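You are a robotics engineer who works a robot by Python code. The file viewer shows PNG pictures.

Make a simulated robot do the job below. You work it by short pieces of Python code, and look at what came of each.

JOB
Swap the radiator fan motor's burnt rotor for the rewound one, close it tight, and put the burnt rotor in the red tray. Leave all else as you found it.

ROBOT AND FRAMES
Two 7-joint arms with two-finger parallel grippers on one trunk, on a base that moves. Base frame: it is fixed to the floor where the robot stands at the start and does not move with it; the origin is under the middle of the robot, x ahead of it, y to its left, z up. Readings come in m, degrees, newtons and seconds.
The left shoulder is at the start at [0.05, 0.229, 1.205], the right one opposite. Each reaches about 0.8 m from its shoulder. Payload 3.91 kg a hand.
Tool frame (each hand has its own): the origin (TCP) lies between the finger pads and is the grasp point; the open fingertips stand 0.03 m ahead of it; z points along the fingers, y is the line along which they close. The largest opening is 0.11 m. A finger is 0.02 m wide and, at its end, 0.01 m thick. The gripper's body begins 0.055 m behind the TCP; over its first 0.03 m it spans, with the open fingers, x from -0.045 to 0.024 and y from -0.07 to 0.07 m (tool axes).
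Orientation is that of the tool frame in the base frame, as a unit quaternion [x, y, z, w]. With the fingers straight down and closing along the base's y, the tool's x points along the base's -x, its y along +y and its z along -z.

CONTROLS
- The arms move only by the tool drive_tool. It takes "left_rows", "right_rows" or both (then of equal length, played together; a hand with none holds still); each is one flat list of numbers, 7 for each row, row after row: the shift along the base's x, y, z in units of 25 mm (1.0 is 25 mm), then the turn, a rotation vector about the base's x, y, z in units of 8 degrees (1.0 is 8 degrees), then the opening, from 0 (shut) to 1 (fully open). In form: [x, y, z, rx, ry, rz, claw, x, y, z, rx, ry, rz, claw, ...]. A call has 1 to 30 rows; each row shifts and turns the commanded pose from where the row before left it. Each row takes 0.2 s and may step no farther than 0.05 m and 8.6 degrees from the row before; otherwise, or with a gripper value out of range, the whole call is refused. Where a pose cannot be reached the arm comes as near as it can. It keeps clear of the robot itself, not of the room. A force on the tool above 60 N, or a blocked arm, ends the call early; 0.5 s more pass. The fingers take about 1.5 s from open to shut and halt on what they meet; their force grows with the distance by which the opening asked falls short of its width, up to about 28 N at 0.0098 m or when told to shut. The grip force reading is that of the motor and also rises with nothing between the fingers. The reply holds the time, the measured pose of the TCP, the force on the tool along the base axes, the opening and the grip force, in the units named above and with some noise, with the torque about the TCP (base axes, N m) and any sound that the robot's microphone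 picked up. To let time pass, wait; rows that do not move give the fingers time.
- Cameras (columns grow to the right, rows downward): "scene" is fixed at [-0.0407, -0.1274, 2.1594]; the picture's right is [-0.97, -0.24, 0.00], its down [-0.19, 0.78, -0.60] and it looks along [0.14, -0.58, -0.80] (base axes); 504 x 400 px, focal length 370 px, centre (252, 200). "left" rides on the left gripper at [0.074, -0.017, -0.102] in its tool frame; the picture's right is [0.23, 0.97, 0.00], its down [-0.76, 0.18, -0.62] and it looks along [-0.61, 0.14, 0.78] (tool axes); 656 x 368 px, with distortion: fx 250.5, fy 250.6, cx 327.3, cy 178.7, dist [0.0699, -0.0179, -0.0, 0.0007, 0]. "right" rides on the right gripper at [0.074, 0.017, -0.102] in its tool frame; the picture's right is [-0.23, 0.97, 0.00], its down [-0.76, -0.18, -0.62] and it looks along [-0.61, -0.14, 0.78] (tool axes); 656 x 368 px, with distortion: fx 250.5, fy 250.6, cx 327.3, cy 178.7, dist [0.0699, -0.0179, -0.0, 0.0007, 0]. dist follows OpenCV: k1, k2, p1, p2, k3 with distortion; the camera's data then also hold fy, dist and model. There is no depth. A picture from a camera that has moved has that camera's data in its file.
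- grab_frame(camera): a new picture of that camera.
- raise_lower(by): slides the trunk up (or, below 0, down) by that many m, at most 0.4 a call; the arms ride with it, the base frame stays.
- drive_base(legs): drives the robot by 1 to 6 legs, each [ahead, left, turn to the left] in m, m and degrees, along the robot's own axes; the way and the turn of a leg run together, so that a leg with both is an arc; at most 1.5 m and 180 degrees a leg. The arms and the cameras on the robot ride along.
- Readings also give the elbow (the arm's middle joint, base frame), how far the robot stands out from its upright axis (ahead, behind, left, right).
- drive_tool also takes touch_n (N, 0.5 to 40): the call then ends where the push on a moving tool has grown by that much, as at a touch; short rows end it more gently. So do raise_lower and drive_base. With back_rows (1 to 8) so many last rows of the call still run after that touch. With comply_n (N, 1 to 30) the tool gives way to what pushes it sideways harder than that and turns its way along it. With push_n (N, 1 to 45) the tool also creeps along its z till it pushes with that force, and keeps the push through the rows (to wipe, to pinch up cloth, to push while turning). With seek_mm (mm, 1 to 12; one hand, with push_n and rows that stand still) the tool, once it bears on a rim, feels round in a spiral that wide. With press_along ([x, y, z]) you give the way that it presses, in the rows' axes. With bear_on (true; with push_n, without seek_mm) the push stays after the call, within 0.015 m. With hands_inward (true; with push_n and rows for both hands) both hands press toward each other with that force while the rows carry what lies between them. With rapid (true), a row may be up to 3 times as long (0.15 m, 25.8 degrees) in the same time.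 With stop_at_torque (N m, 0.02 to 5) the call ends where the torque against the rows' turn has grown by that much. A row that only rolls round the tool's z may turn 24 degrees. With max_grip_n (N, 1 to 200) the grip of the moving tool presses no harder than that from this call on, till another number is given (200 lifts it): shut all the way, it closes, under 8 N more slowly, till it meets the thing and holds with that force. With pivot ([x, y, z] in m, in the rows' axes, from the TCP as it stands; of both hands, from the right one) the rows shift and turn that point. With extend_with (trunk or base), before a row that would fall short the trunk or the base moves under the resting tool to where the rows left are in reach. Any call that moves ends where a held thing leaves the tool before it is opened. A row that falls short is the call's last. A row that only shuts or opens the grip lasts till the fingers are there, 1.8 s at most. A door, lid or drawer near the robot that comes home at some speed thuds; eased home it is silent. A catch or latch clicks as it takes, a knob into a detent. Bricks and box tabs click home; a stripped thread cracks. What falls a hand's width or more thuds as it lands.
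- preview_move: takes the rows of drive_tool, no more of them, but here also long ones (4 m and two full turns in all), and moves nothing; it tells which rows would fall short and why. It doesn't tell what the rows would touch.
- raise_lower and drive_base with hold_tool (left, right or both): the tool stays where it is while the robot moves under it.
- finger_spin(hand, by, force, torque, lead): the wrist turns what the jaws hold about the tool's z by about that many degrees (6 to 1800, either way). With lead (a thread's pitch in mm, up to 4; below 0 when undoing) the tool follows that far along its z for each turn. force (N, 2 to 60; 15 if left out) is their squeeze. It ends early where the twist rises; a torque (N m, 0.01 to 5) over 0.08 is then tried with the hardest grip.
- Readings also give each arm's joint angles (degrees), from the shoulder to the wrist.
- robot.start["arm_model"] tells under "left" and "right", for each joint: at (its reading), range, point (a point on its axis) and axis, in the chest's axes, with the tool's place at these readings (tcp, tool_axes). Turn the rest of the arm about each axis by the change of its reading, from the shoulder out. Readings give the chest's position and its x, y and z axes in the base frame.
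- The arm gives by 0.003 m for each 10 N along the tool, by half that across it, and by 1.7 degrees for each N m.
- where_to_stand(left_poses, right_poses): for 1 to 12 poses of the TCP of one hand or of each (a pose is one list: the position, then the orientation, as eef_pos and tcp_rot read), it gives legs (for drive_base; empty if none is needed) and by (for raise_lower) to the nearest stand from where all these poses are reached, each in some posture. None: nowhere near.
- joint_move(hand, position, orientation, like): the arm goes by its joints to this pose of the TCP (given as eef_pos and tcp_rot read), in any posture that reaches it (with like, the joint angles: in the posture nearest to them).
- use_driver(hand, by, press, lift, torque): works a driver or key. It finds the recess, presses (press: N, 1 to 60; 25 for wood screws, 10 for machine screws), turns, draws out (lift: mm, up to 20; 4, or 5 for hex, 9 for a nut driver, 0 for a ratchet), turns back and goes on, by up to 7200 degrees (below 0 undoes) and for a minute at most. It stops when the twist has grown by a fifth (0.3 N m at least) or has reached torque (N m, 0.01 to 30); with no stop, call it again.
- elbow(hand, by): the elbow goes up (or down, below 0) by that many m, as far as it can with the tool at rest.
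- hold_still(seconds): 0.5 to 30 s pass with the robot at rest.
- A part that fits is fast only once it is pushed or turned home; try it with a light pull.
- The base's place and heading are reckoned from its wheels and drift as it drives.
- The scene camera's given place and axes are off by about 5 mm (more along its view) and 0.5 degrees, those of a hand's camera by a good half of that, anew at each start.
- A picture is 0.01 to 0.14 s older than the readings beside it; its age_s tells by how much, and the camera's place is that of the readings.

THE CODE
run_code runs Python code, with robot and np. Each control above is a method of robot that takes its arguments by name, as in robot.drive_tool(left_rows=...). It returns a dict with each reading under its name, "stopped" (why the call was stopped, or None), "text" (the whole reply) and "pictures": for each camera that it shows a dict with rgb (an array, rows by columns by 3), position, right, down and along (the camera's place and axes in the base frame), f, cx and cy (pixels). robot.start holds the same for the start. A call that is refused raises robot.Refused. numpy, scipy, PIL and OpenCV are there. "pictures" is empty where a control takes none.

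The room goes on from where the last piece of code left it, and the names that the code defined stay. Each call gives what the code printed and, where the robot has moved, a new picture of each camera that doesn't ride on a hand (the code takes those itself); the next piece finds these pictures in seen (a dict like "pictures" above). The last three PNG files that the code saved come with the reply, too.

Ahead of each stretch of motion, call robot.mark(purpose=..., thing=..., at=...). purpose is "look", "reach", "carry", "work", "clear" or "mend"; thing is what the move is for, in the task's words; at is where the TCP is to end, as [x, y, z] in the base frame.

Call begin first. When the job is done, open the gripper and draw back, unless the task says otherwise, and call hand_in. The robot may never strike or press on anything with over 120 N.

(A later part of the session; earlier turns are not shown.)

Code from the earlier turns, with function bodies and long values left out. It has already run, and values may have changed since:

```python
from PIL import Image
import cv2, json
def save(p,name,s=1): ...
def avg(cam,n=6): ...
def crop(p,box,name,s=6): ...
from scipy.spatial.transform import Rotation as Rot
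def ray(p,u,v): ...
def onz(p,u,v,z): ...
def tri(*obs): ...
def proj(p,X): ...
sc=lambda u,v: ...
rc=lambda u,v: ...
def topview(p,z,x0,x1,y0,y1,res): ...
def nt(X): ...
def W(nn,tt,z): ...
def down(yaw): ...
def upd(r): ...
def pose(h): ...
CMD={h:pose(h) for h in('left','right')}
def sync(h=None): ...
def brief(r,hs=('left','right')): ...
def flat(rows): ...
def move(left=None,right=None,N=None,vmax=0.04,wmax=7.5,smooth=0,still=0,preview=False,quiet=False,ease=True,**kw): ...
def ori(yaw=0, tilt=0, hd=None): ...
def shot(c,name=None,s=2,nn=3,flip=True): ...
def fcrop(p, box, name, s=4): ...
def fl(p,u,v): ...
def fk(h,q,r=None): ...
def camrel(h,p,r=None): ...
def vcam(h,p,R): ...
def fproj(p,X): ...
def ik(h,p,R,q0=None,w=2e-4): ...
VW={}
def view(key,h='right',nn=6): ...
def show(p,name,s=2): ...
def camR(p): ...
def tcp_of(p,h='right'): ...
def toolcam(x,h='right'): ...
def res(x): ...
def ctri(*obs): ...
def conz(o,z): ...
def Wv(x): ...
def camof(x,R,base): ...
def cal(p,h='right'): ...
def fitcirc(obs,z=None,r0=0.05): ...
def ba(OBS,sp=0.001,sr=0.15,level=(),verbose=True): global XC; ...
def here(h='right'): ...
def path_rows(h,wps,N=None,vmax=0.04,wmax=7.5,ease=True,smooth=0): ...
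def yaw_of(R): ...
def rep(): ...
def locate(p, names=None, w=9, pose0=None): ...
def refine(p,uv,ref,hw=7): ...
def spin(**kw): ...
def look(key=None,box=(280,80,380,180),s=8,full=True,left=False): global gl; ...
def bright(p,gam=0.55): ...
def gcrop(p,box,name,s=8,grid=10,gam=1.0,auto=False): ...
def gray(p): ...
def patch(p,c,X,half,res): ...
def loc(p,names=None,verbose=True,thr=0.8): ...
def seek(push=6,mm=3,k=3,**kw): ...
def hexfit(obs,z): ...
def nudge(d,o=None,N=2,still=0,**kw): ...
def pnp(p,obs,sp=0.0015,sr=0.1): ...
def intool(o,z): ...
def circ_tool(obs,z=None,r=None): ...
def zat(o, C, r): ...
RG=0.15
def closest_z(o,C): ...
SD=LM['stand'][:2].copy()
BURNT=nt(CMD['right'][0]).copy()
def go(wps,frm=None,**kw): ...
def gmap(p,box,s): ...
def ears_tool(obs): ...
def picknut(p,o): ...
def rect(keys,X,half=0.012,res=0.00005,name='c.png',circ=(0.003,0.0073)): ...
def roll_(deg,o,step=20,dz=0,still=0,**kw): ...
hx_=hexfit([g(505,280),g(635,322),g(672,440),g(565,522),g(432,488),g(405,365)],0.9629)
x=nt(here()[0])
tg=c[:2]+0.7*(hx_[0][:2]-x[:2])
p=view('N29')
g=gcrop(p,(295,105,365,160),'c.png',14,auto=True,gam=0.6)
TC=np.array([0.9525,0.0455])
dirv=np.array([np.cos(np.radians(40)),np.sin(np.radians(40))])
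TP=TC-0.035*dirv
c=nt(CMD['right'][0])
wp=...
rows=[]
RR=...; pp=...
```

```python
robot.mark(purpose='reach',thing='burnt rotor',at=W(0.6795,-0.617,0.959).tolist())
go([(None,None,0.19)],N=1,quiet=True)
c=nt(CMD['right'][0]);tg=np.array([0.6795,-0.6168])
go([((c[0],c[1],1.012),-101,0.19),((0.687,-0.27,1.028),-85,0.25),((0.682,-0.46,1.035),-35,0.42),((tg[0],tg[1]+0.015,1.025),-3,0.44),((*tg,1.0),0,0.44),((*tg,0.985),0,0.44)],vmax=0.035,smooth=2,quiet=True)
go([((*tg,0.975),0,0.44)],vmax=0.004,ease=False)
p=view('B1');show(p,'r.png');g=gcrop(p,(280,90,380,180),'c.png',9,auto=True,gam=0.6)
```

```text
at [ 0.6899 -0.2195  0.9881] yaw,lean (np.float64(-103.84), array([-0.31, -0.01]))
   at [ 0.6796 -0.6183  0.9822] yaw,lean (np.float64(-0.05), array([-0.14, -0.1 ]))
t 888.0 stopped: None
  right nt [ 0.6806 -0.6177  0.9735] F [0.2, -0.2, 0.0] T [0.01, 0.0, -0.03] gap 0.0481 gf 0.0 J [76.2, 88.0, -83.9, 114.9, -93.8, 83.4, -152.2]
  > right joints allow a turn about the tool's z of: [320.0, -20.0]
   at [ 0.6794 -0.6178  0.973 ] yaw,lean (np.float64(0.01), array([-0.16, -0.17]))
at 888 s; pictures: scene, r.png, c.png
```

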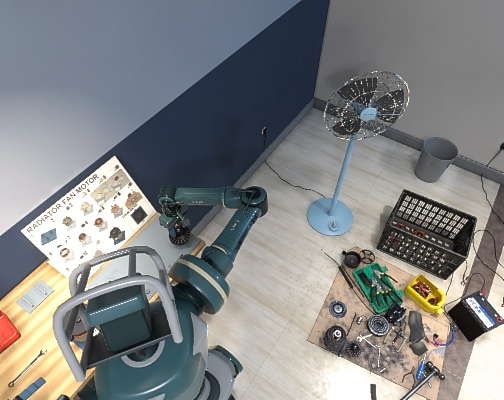

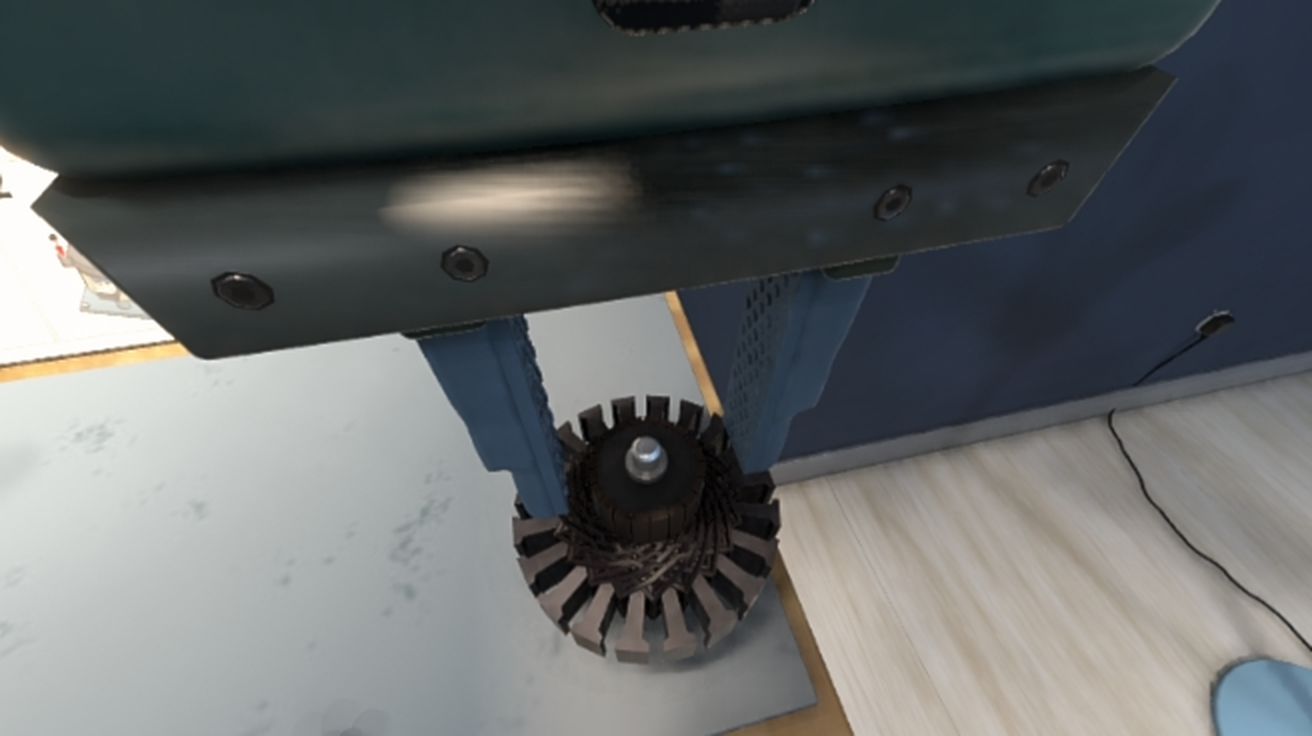

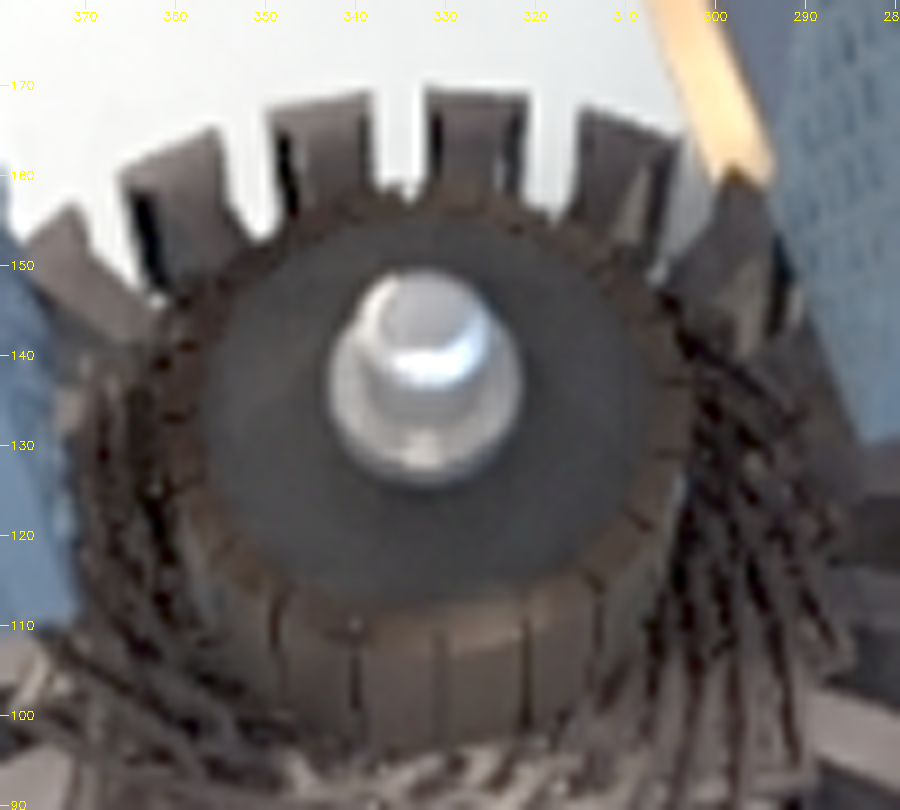

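```python
e=intool(g(423,312),0.0195);print(e)
x=nt(here()[0]);c=nt(CMD['right'][0])
tg=c[:2]+0.7*np.array([-e[0],e[1]])
r=go([((*tg,0.9600),0,0.42)],vmax=0.004,ease=False,touch_n=4)
r=go([(None,None,RG)],N=1,still=1)
p=view('B2');show(p,'a.png')
robot.mark(purpose='carry',thing='burnt rotor',at=W(*TP,0.928).tolist())
c=nt(CMD['right'][0])
r=go([((c[0],c[1],1.005),0,RG)],vmax=0.008,ease=False,still=2);print(r['right_mean force'])
p=view('B3');show(p,'b.png')
```

```text
[0.0003 0.0015 0.0195]
t 889.3 stopped: None
  right nt [ 0.679  -0.6163  0.9583] F [0.3, 0.4, 0.1] T [0.01, 0.0, 0.02] gap 0.0463 gf 0.2 J [74.6, 87.5, -85.0, 114.6, -95.0, 81.0, -151.7]
  > right joints allow a turn about the tool's z of: [320.0, -20.0]
   at [ 0.6804 -0.616   0.9599] yaw,lean (np.float64(-0.05), array([-0.19, -0.13]))
t 890.0 stopped: None
  right nt [ 0.6789 -0.6165  0.9582] F [-0.6, -0.7, -0.1] T [-0.03, -0.01, -0.01] gap 0.0334 gf 28.0 J [74.6, 87.5, -85.0, 114.6, -95.0, 81.0, -151.7]
  > right joints allow a turn about the tool's z of: [320.0, -20.0]
   at [ 0.6804 -0.6162  0.9598] yaw,lean (np.float64(-0.06), array([-0.18, -0.14]))
t 891.7 stopped: None
  right nt [ 0.6776 -0.6175  1.0052] F [0.1, -0.7, -3.6] T [0.01, 0.01, 0.03] gap 0.0334 gf 27.9 J [78.2, 88.5, -79.9, 115.7, -91.0, 88.8, -152.1]
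  > right joints allow a turn about the tool's z of: [320.0, -20.0]
   at [ 0.6791 -0.6163  1.0054] yaw,lean (np.float64(-0.03), array([-0.18,  0.01]))
[-0.31, -0.13, -4.02]
at 892 s; pictures: scene, a.png, b.png
```

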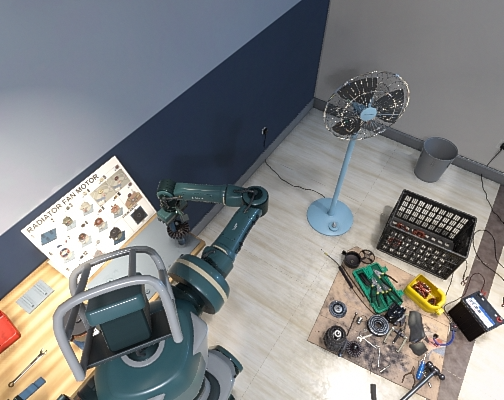

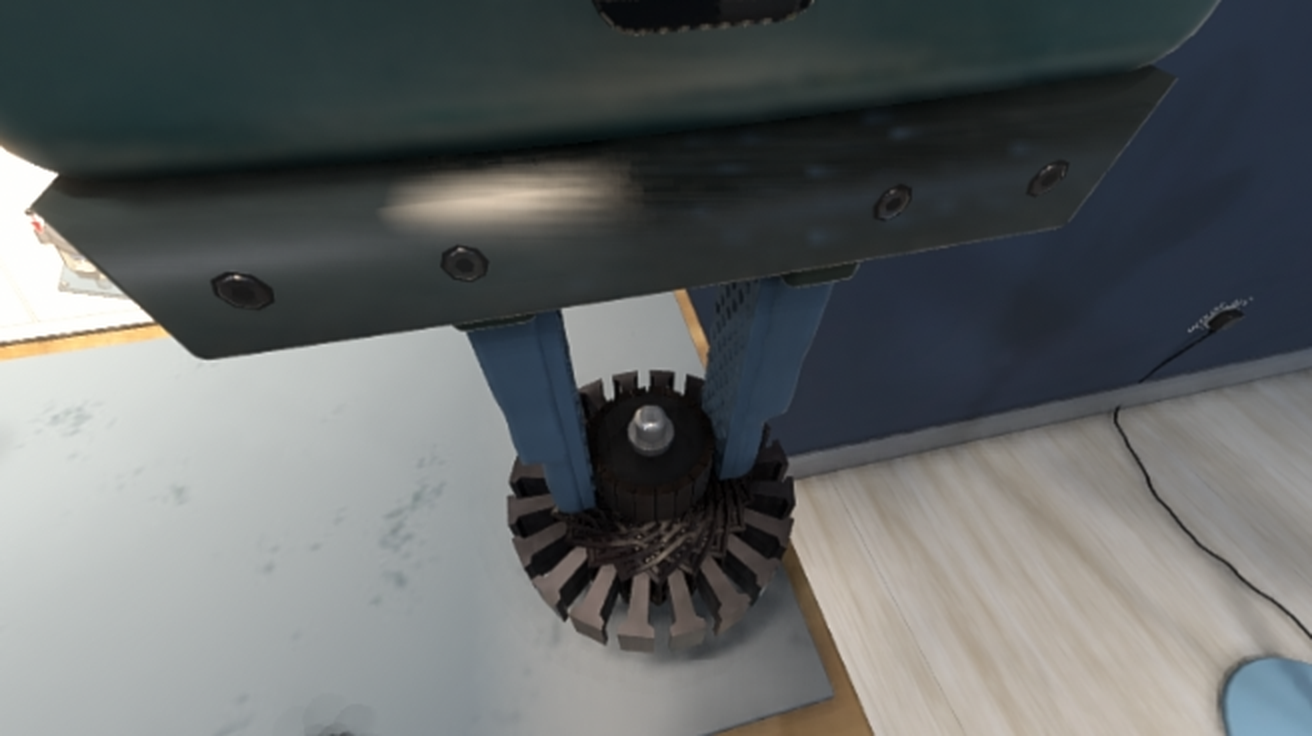

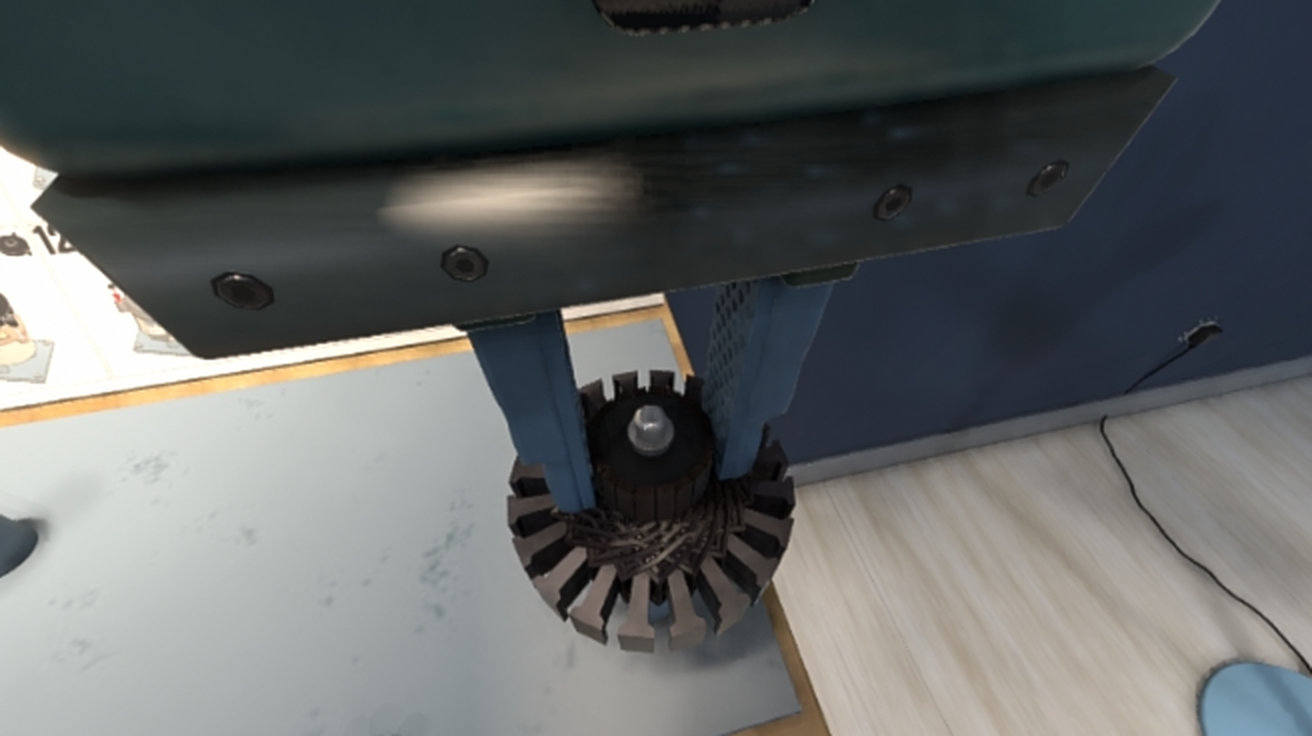

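```python
c=nt(CMD['right'][0])
wp=[((c[0],c[1]+0.005,1.035),0,RG),((0.70,-0.5,1.09),10,RG),((0.77,-0.25,1.10),ori(28,18),RG),((0.885,-0.02,1.04),ori(38,41),RG),((*TP,0.985),ori(40,46),RG)]
go(wp,vmax=0.03,smooth=2,preview=True)
r=go(wp,vmax=0.03,smooth=2,still=2);print(r.get('right_mean force'),nt(np.array(r['right_elbow'])),nt(np.array(r['left_eef_pos'])),r['chest position'])
p=view('B4');show(p,'r.png');q=avg('left',6);show(q,'l.png')
```

```text
28 every row is in reach
t 897.9 stopped: None
  right nt [0.9236 0.0231 0.9834] F [0.2, -0.4, -5.0] T [-0.05, 0.17, -0.01] gap 0.0334 gf 27.9 J [77.7, -17.4, -88.3, 41.7, -123.2, 42.9, -149.7]
  > right joints allow a turn about the tool's z of: [180.0, -20.0]
   at [0.9252 0.0216 0.9839] yaw,lean (np.float64(40.05), array([31.48, 26.34]))
[0.21, -0.03, -4.45] [ 0.658  -0.3166  1.1459] [0.6029 0.0633 1.0392] [0.2278, -0.302, 1.2089]
at 898 s; pictures: scene, r.png, l.png
```

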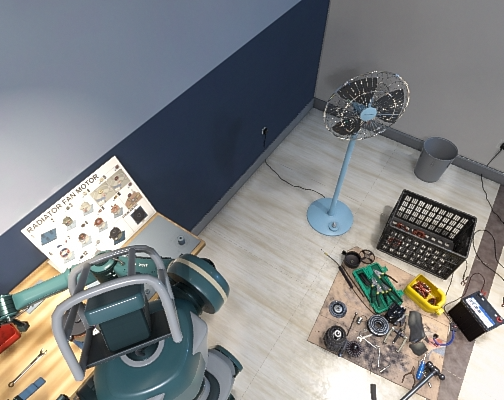

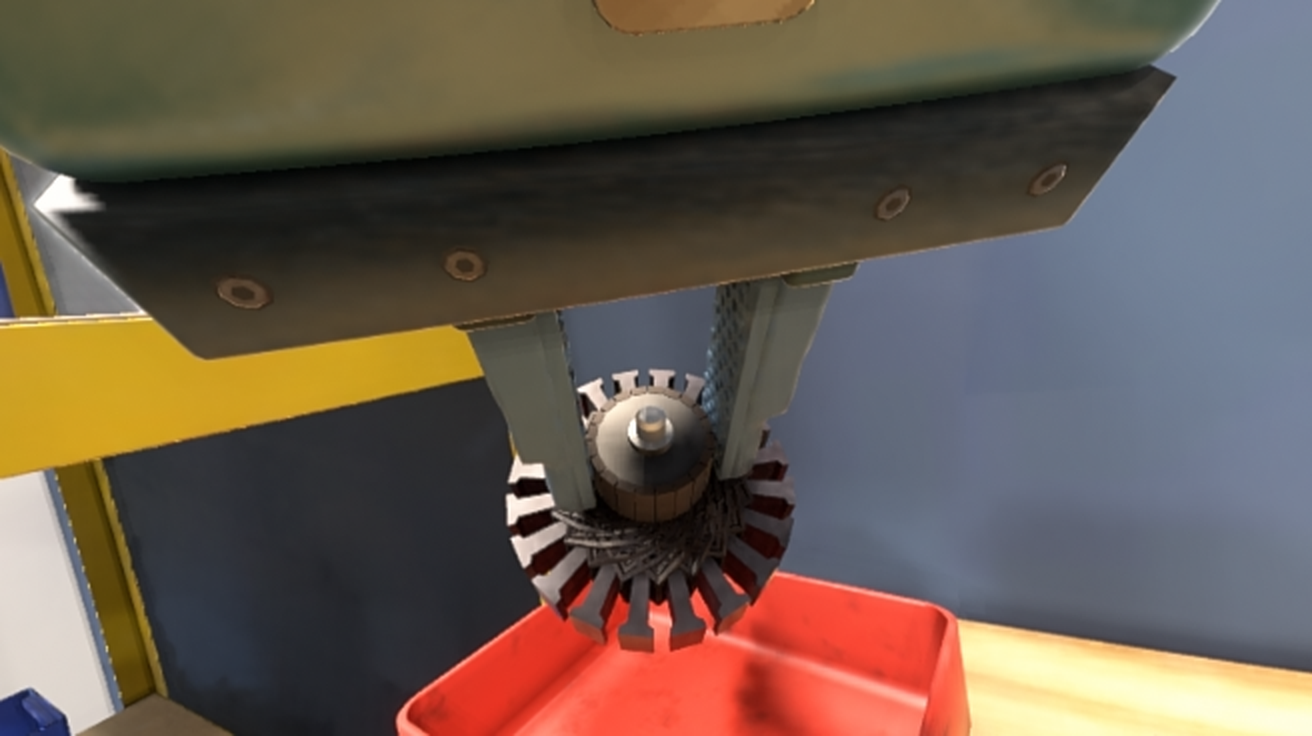

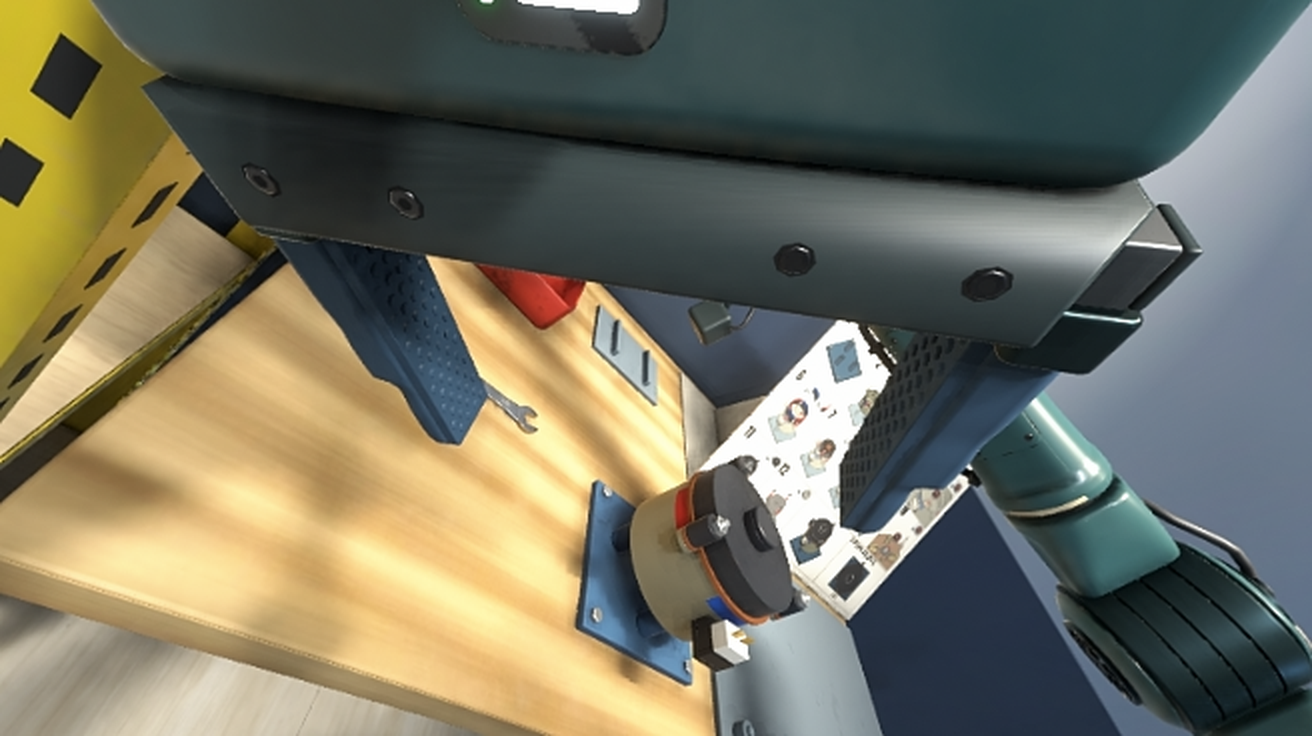

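```python
print(conz(fl(p,950,610),0.892),conz(fl(p,400,715),0.892))
go([((*TP,0.945),ori(40,46),RG)],vmax=0.012,ease=False,quiet=True,touch_n=3)
r=go([((*TP,0.918),ori(40,46),RG)],vmax=0.0025,ease=False,touch_n=3)
r=upd(robot.hold_still(seconds=0.5));print(r['right_mean force'],r['right_torque'])
p=view('B5');show(p,'r.png')
```

```text
[ 1.0052 -0.0313  0.892 ] [0.9039 0.1205 0.892 ]
   at [0.9259 0.0222 0.9451] yaw,lean (np.float64(40.03), array([31.53, 26.41]))
t 902.4 stopped: stopped in row 10 (right hand): the force on the tool changed by as much as was asked; the commanded pose now lies on the row's line, as far along as the tool got
  right nt [0.9246 0.0214 0.9253] F [0.7, -0.5, -1.2] T [-0.01, 0.07, -0.02] gap 0.0334 gf 28.0 J [71.8, -21.0, -90.9, 32.4, -123.7, 35.4, -152.9]
  > right joints allow a turn about the tool's z of: [150.0, -20.0]
  > stopped in row 10 (right hand): the force on the tool changed by as much as was asked; the commanded pose now lies on the row's line, as far along as the tool got
   at [0.9258 0.0233 0.9239] yaw,lean (np.float64(40.04), array([31.64, 26.53]))
[-0.4, 0.22, -3.07] [0.01, 0.0, 0.03]
at 903 s; pictures: scene, r.png
```

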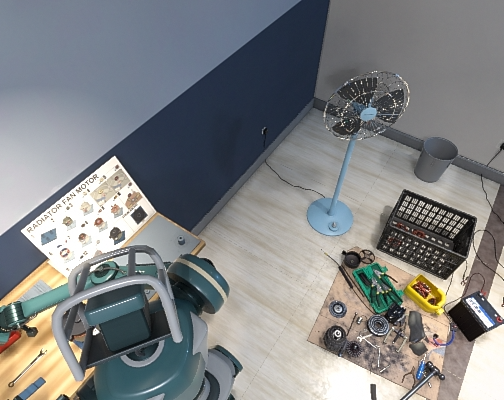

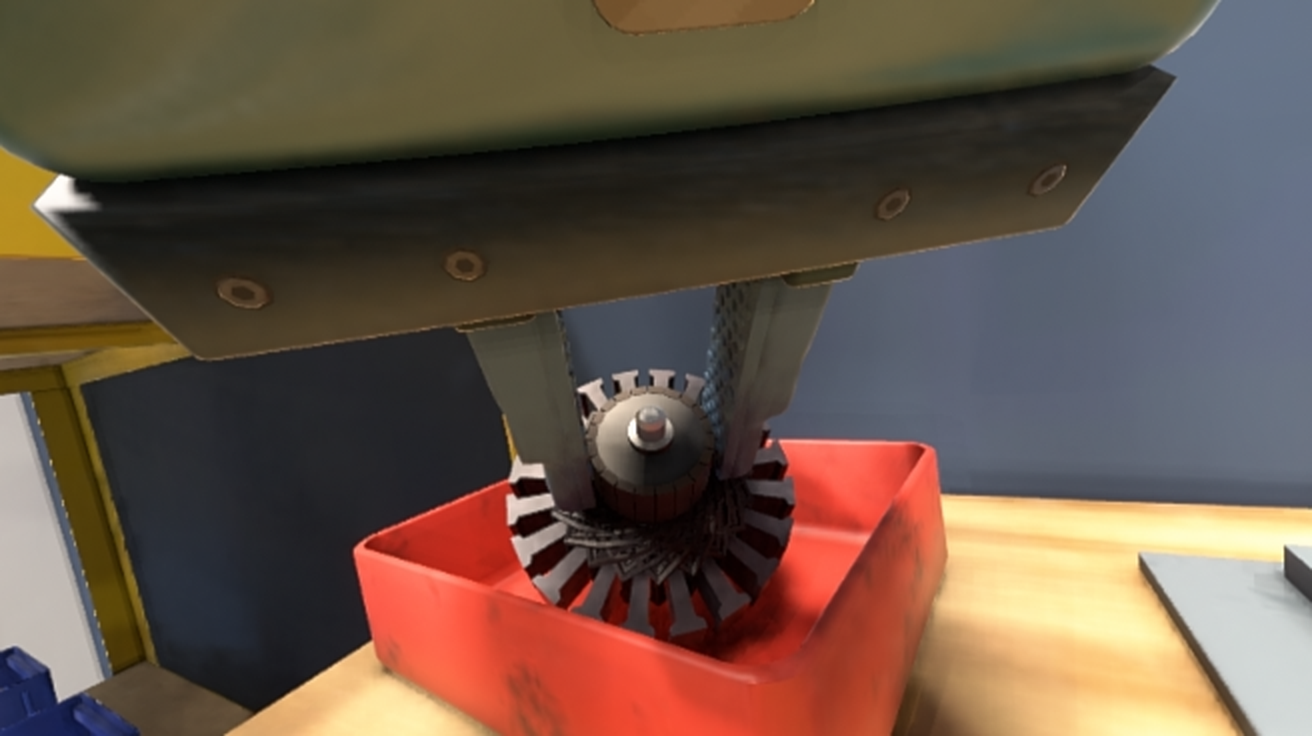

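```python
P0,R0=CMD['right'];tip=P0+R0.apply([0,0,0.099]);print(nt(tip))
R1_=ori(40,52);P1=tip-R1_.apply([0,0,0.099])
r=go([(tuple(nt(P1)),R1_,RG)],N=6,ease=False,touch_n=2.5)
r=upd(robot.hold_still(seconds=0.5));print(r['right_mean force'],r['right_torque'],np.degrees(np.arccos(-here()[1].apply([0,0,1])[2])))
p=view('B6');show(p,'r.png')
```

```text
[0.9802 0.0688 0.8551]
t 903.9 stopped: stopped in row 2 (right hand): the force on the tool changed by as much as was asked; the commanded pose now lies on the row's line, as far along as the tool got
  right nt [0.9236 0.0201 0.9239] F [-0.8, 0.0, -2.3] T [0.0, 0.16, 0.01] gap 0.0334 gf 28.0 J [71.8, -19.9, -91.6, 34.5, -125.0, 35.1, -150.8]
  > right joints allow a turn about the tool's z of: [150.0, -20.0]
  > stopped in row 2 (right hand): the force on the tool changed by as much as was asked; the commanded pose now lies on the row's line, as far along as the tool got
   at [0.9255 0.0191 0.9243] yaw,lean (np.float64(40.07), array([31.9 , 26.77]))
[-0.47, -0.27, -2.21] [-0.09, 0.13, -0.02] 46.818903016511946
at 904 s; pictures: scene, r.png
```

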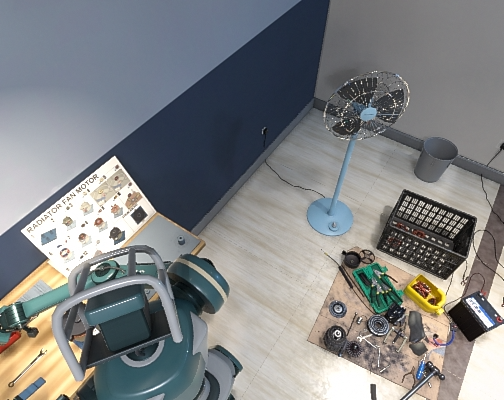

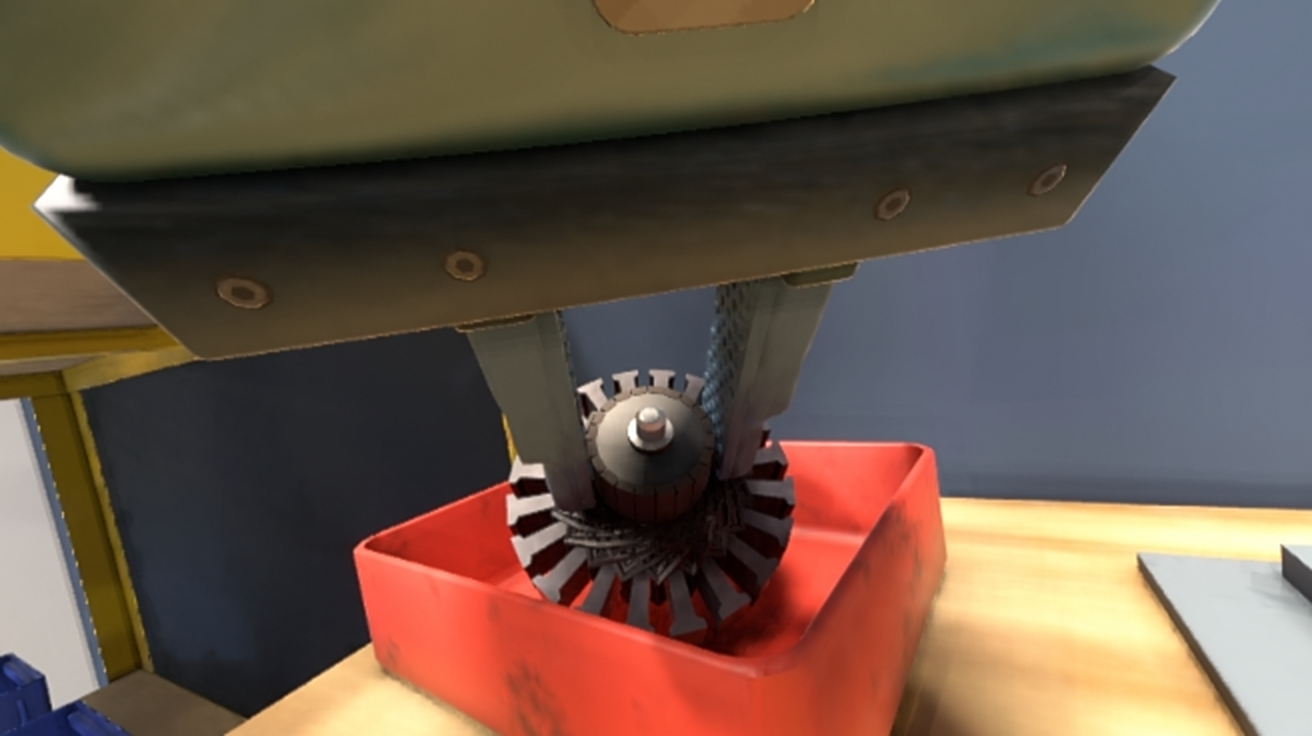

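```python
CMD['right']=(CMD['right'][0],ori(40,46.8))
r=nudge([0,0,-0.0008],N=1,quiet=True)
robot.mark(purpose='clear',thing='burnt rotor',at=W(0.80,-0.13,1.09).tolist())
r=go([(None,None,0.48)],N=6,ease=False,still=3)
p=view('B7');show(p,'r.png')
```

```text
at [0.925  0.0224 0.9243] yaw,lean (np.float64(39.97), array([32.09, 26.84]))
t 907.3 stopped: None
  right nt [0.9265 0.0208 0.9235] F [-0.8, -0.2, 0.0] T [0.02, 0.0, 0.02] gap 0.0524 gf 0.1 J [71.6, -20.0, -91.7, 34.2, -125.2, 34.6, -150.7]
  > right joints allow a turn about the tool's z of: [150.0, -20.0]
   at [0.9258 0.0213 0.9247] yaw,lean (np.float64(40.08), array([32.09, 26.87]))
at 907 s; pictures: scene, r.png
```

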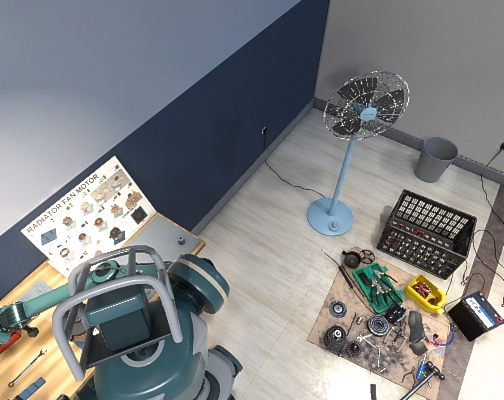

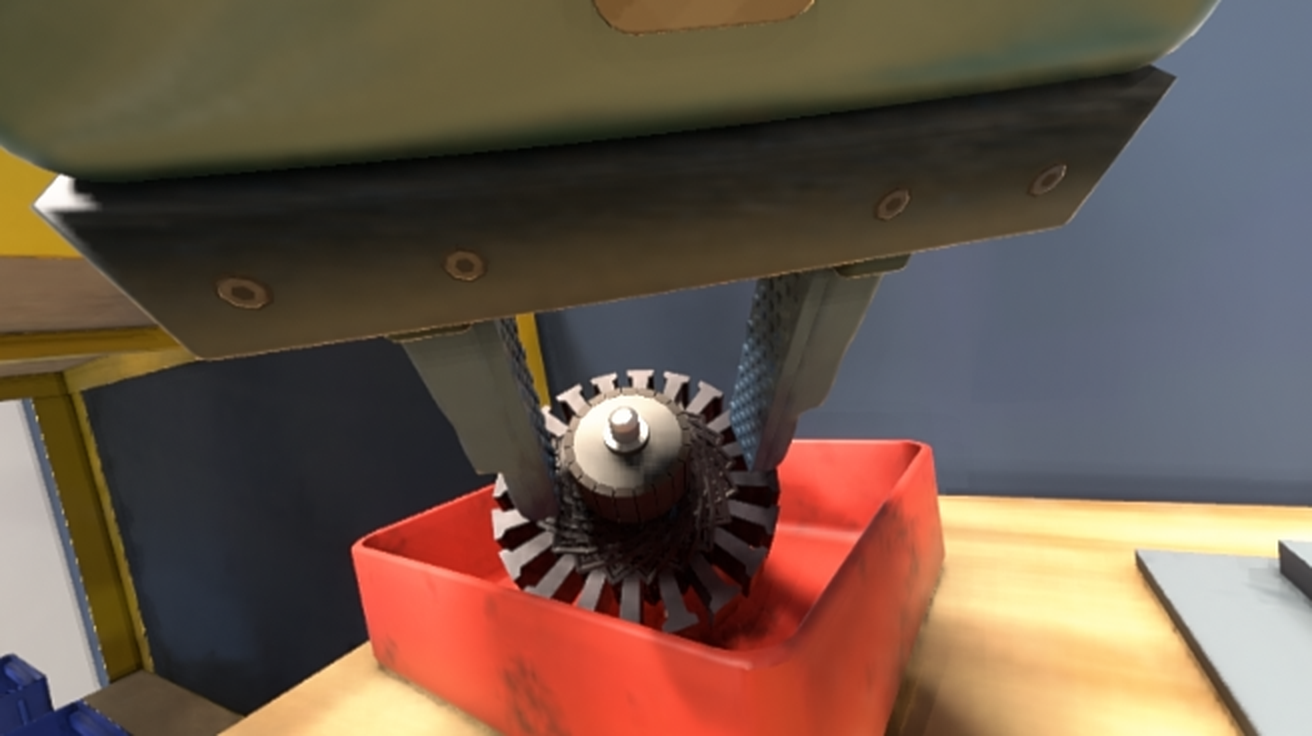

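```python
P0,R0=CMD['right']
b1=nt(P0-R0.apply([0,0,0.02]));b2=nt(P0-R0.apply([0,0,0.08]))
robot.mark(purpose='clear',thing='burnt rotor',at=W(0.66,-0.29,1.14).tolist())
wp=[(tuple(b1),R0,0.56),(tuple(b2),R0,0.62),((0.79,-0.12,1.10),ori(36,30),0.9),((0.66,-0.29,1.14),ori(28,8),1.0)]
go(wp,vmax=0.028,smooth=1,preview=True)
r=go(wp,vmax=0.028,smooth=1,still=2)
p=view('F1');show(p,'r.png');q=avg('left',8);gcrop(q,(220,20,400,170),'l.png',6)
```

```text
20 every row is in reach
t 911.8 stopped: None
  right nt [ 0.6591 -0.29    1.1441] F [0.3, 0.5, 0.1] T [0.02, -0.01, 0.02] gap 0.1099 gf 0.1 J [98.4, 36.1, -72.5, 125.2, -78.8, 100.4, -116.4]
  > right joints allow a turn about the tool's z of: [330.0, -50.0]
   at [ 0.6605 -0.2901  1.143 ] yaw,lean (np.float64(28.02), array([7.35, 3.8 ]))
at 912 s; pictures: scene, r.png, l.png
```

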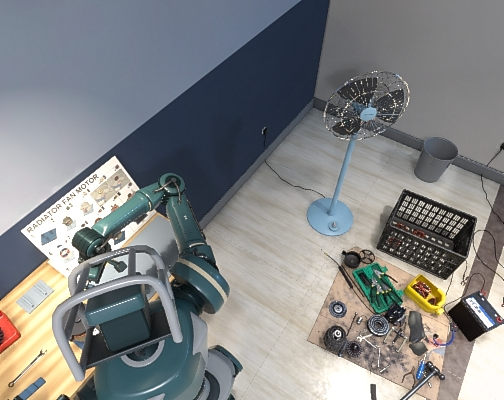

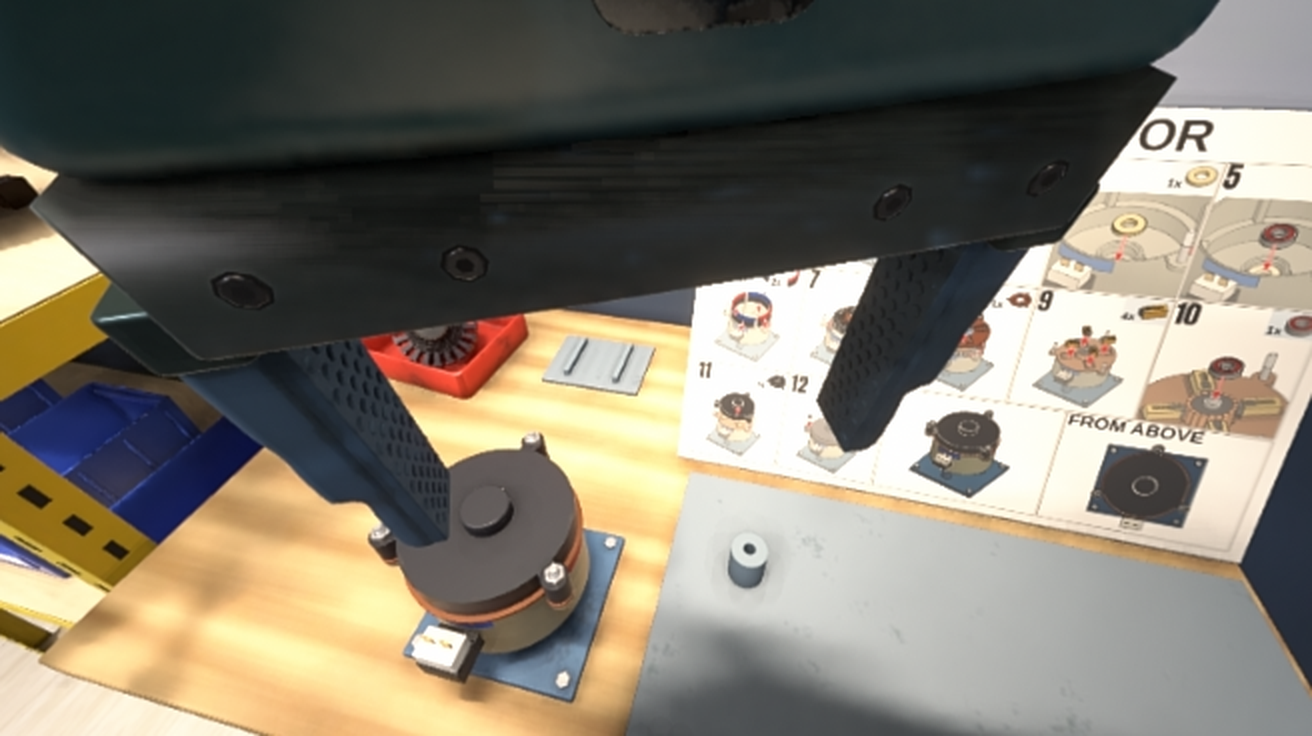

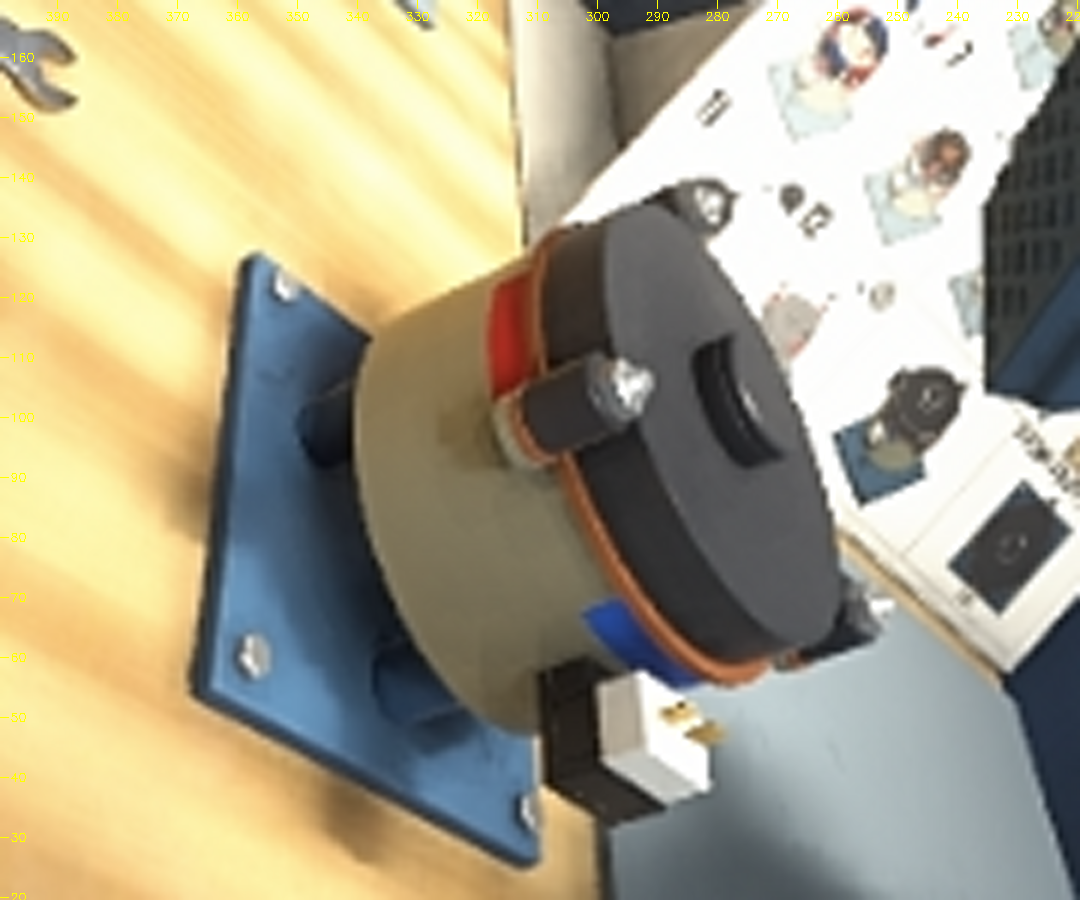

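```python
r=upd(robot.hold_still(seconds=2));brief(r)
p2=view('F2',nn=8)
g=gcrop(p2,(380,160,490,220),'c.png',10,gam=0.8)
print(np.abs(p2['rgb'][168:205,400:475].astype(int)-p['rgb'][168:205,400:475]).mean())
print('tray near-right rim',conz(fl(p2,462,372),0.892),'far-right',conz(fl(p2,525,316),0.892))
gcrop(p2,(340,10,480,165),'d.png',6,gam=0.8)
```

```text
t 913.8 stopped: None
  left nt [0.6026 0.0633 1.0393] F [0.1, 0.8, 0.3] T [0.0, -0.02, 0.0] gap 0.1101 gf 0.0 J [126.4, 113.1, -131.2, 133.9, -59.3, 62.7, -173.2]
  right nt [ 0.6592 -0.2899  1.1439] F [-0.5, 1.4, 0.1] T [0.02, -0.01, -0.01] gap 0.1099 gf 0.1 J [98.4, 36.1, -72.6, 125.2, -78.8, 100.4, -116.5]
3.9396996996996996
tray near-right rim [ 0.8872 -0.0229  0.892 ] far-right [ 0.9883 -0.0428  0.892 ]
at 914 s; pictures: scene, c.png, d.png
```

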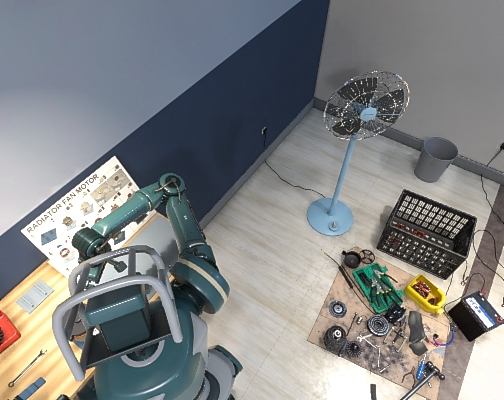

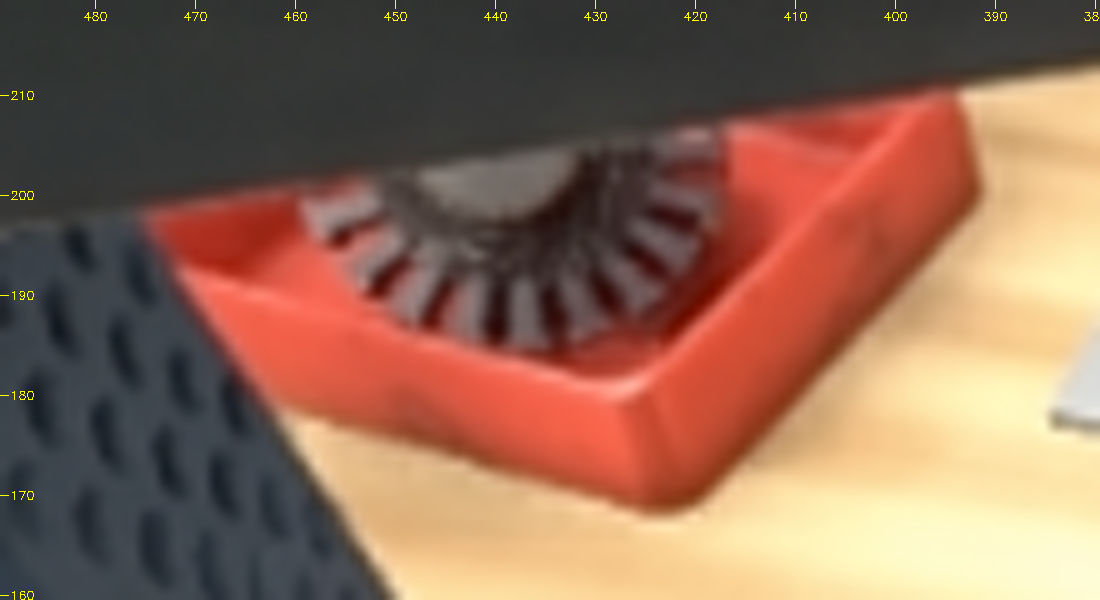

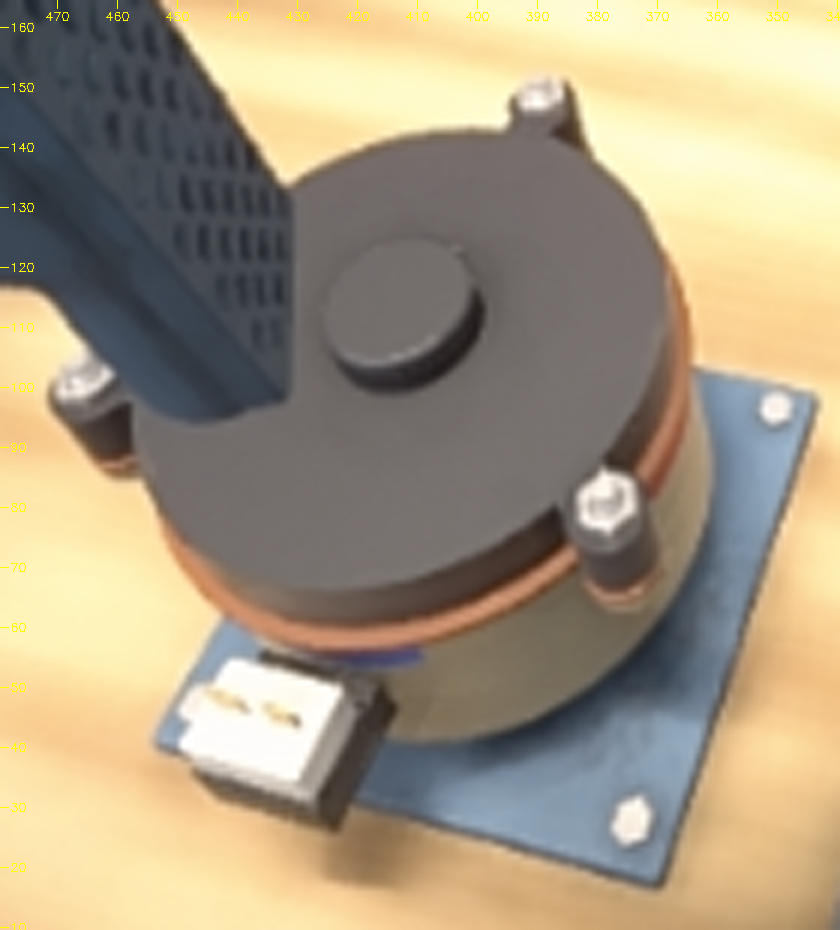

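```python
r=upd(robot.hold_still(seconds=3))
p3=view('F3',nn=8)
def dif(a,b,sl): return round(float(np.abs(a['rgb'][sl].astype(int)-b['rgb'][sl]).mean()),2)
rot=(slice(184,204),slice(418,460));ref=(slice(160,200),slice(330,385))
print('rotor',dif(p,p2,rot),dif(p2,p3,rot),'rack',dif(p,p2,ref),dif(p2,p3,ref))
Image.fromarray(np.vstack([cv2.resize(q_['rgb'][175:212,405:470][::-1,::-1],None,fx=9,fy=9,interpolation=cv2.INTER_CUBIC) for q_ in (p,p2,p3)])).save('c.png')
```

```text
rotor 4.95 1.39 rack 5.19 2.22
at 917 s; pictures: scene, c.png
```

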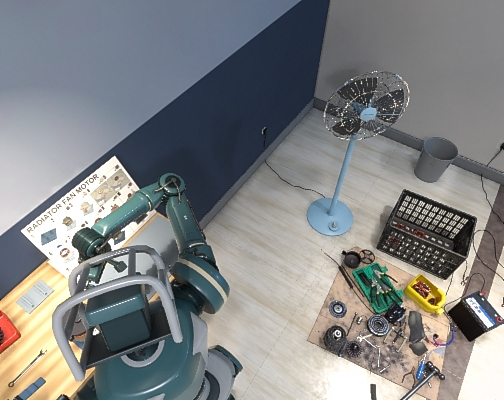

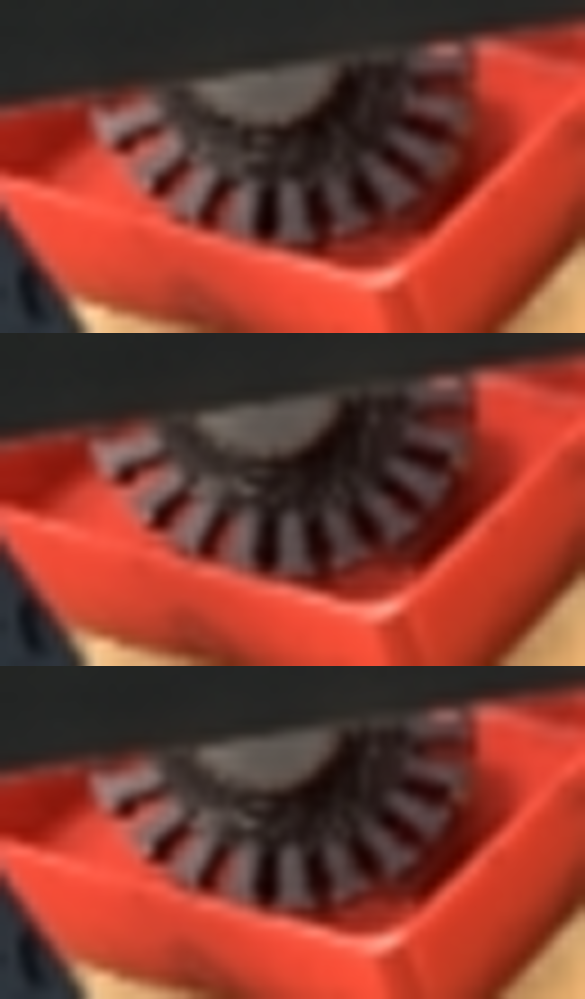

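Request:
hand_in()

```text
Handed in.
```

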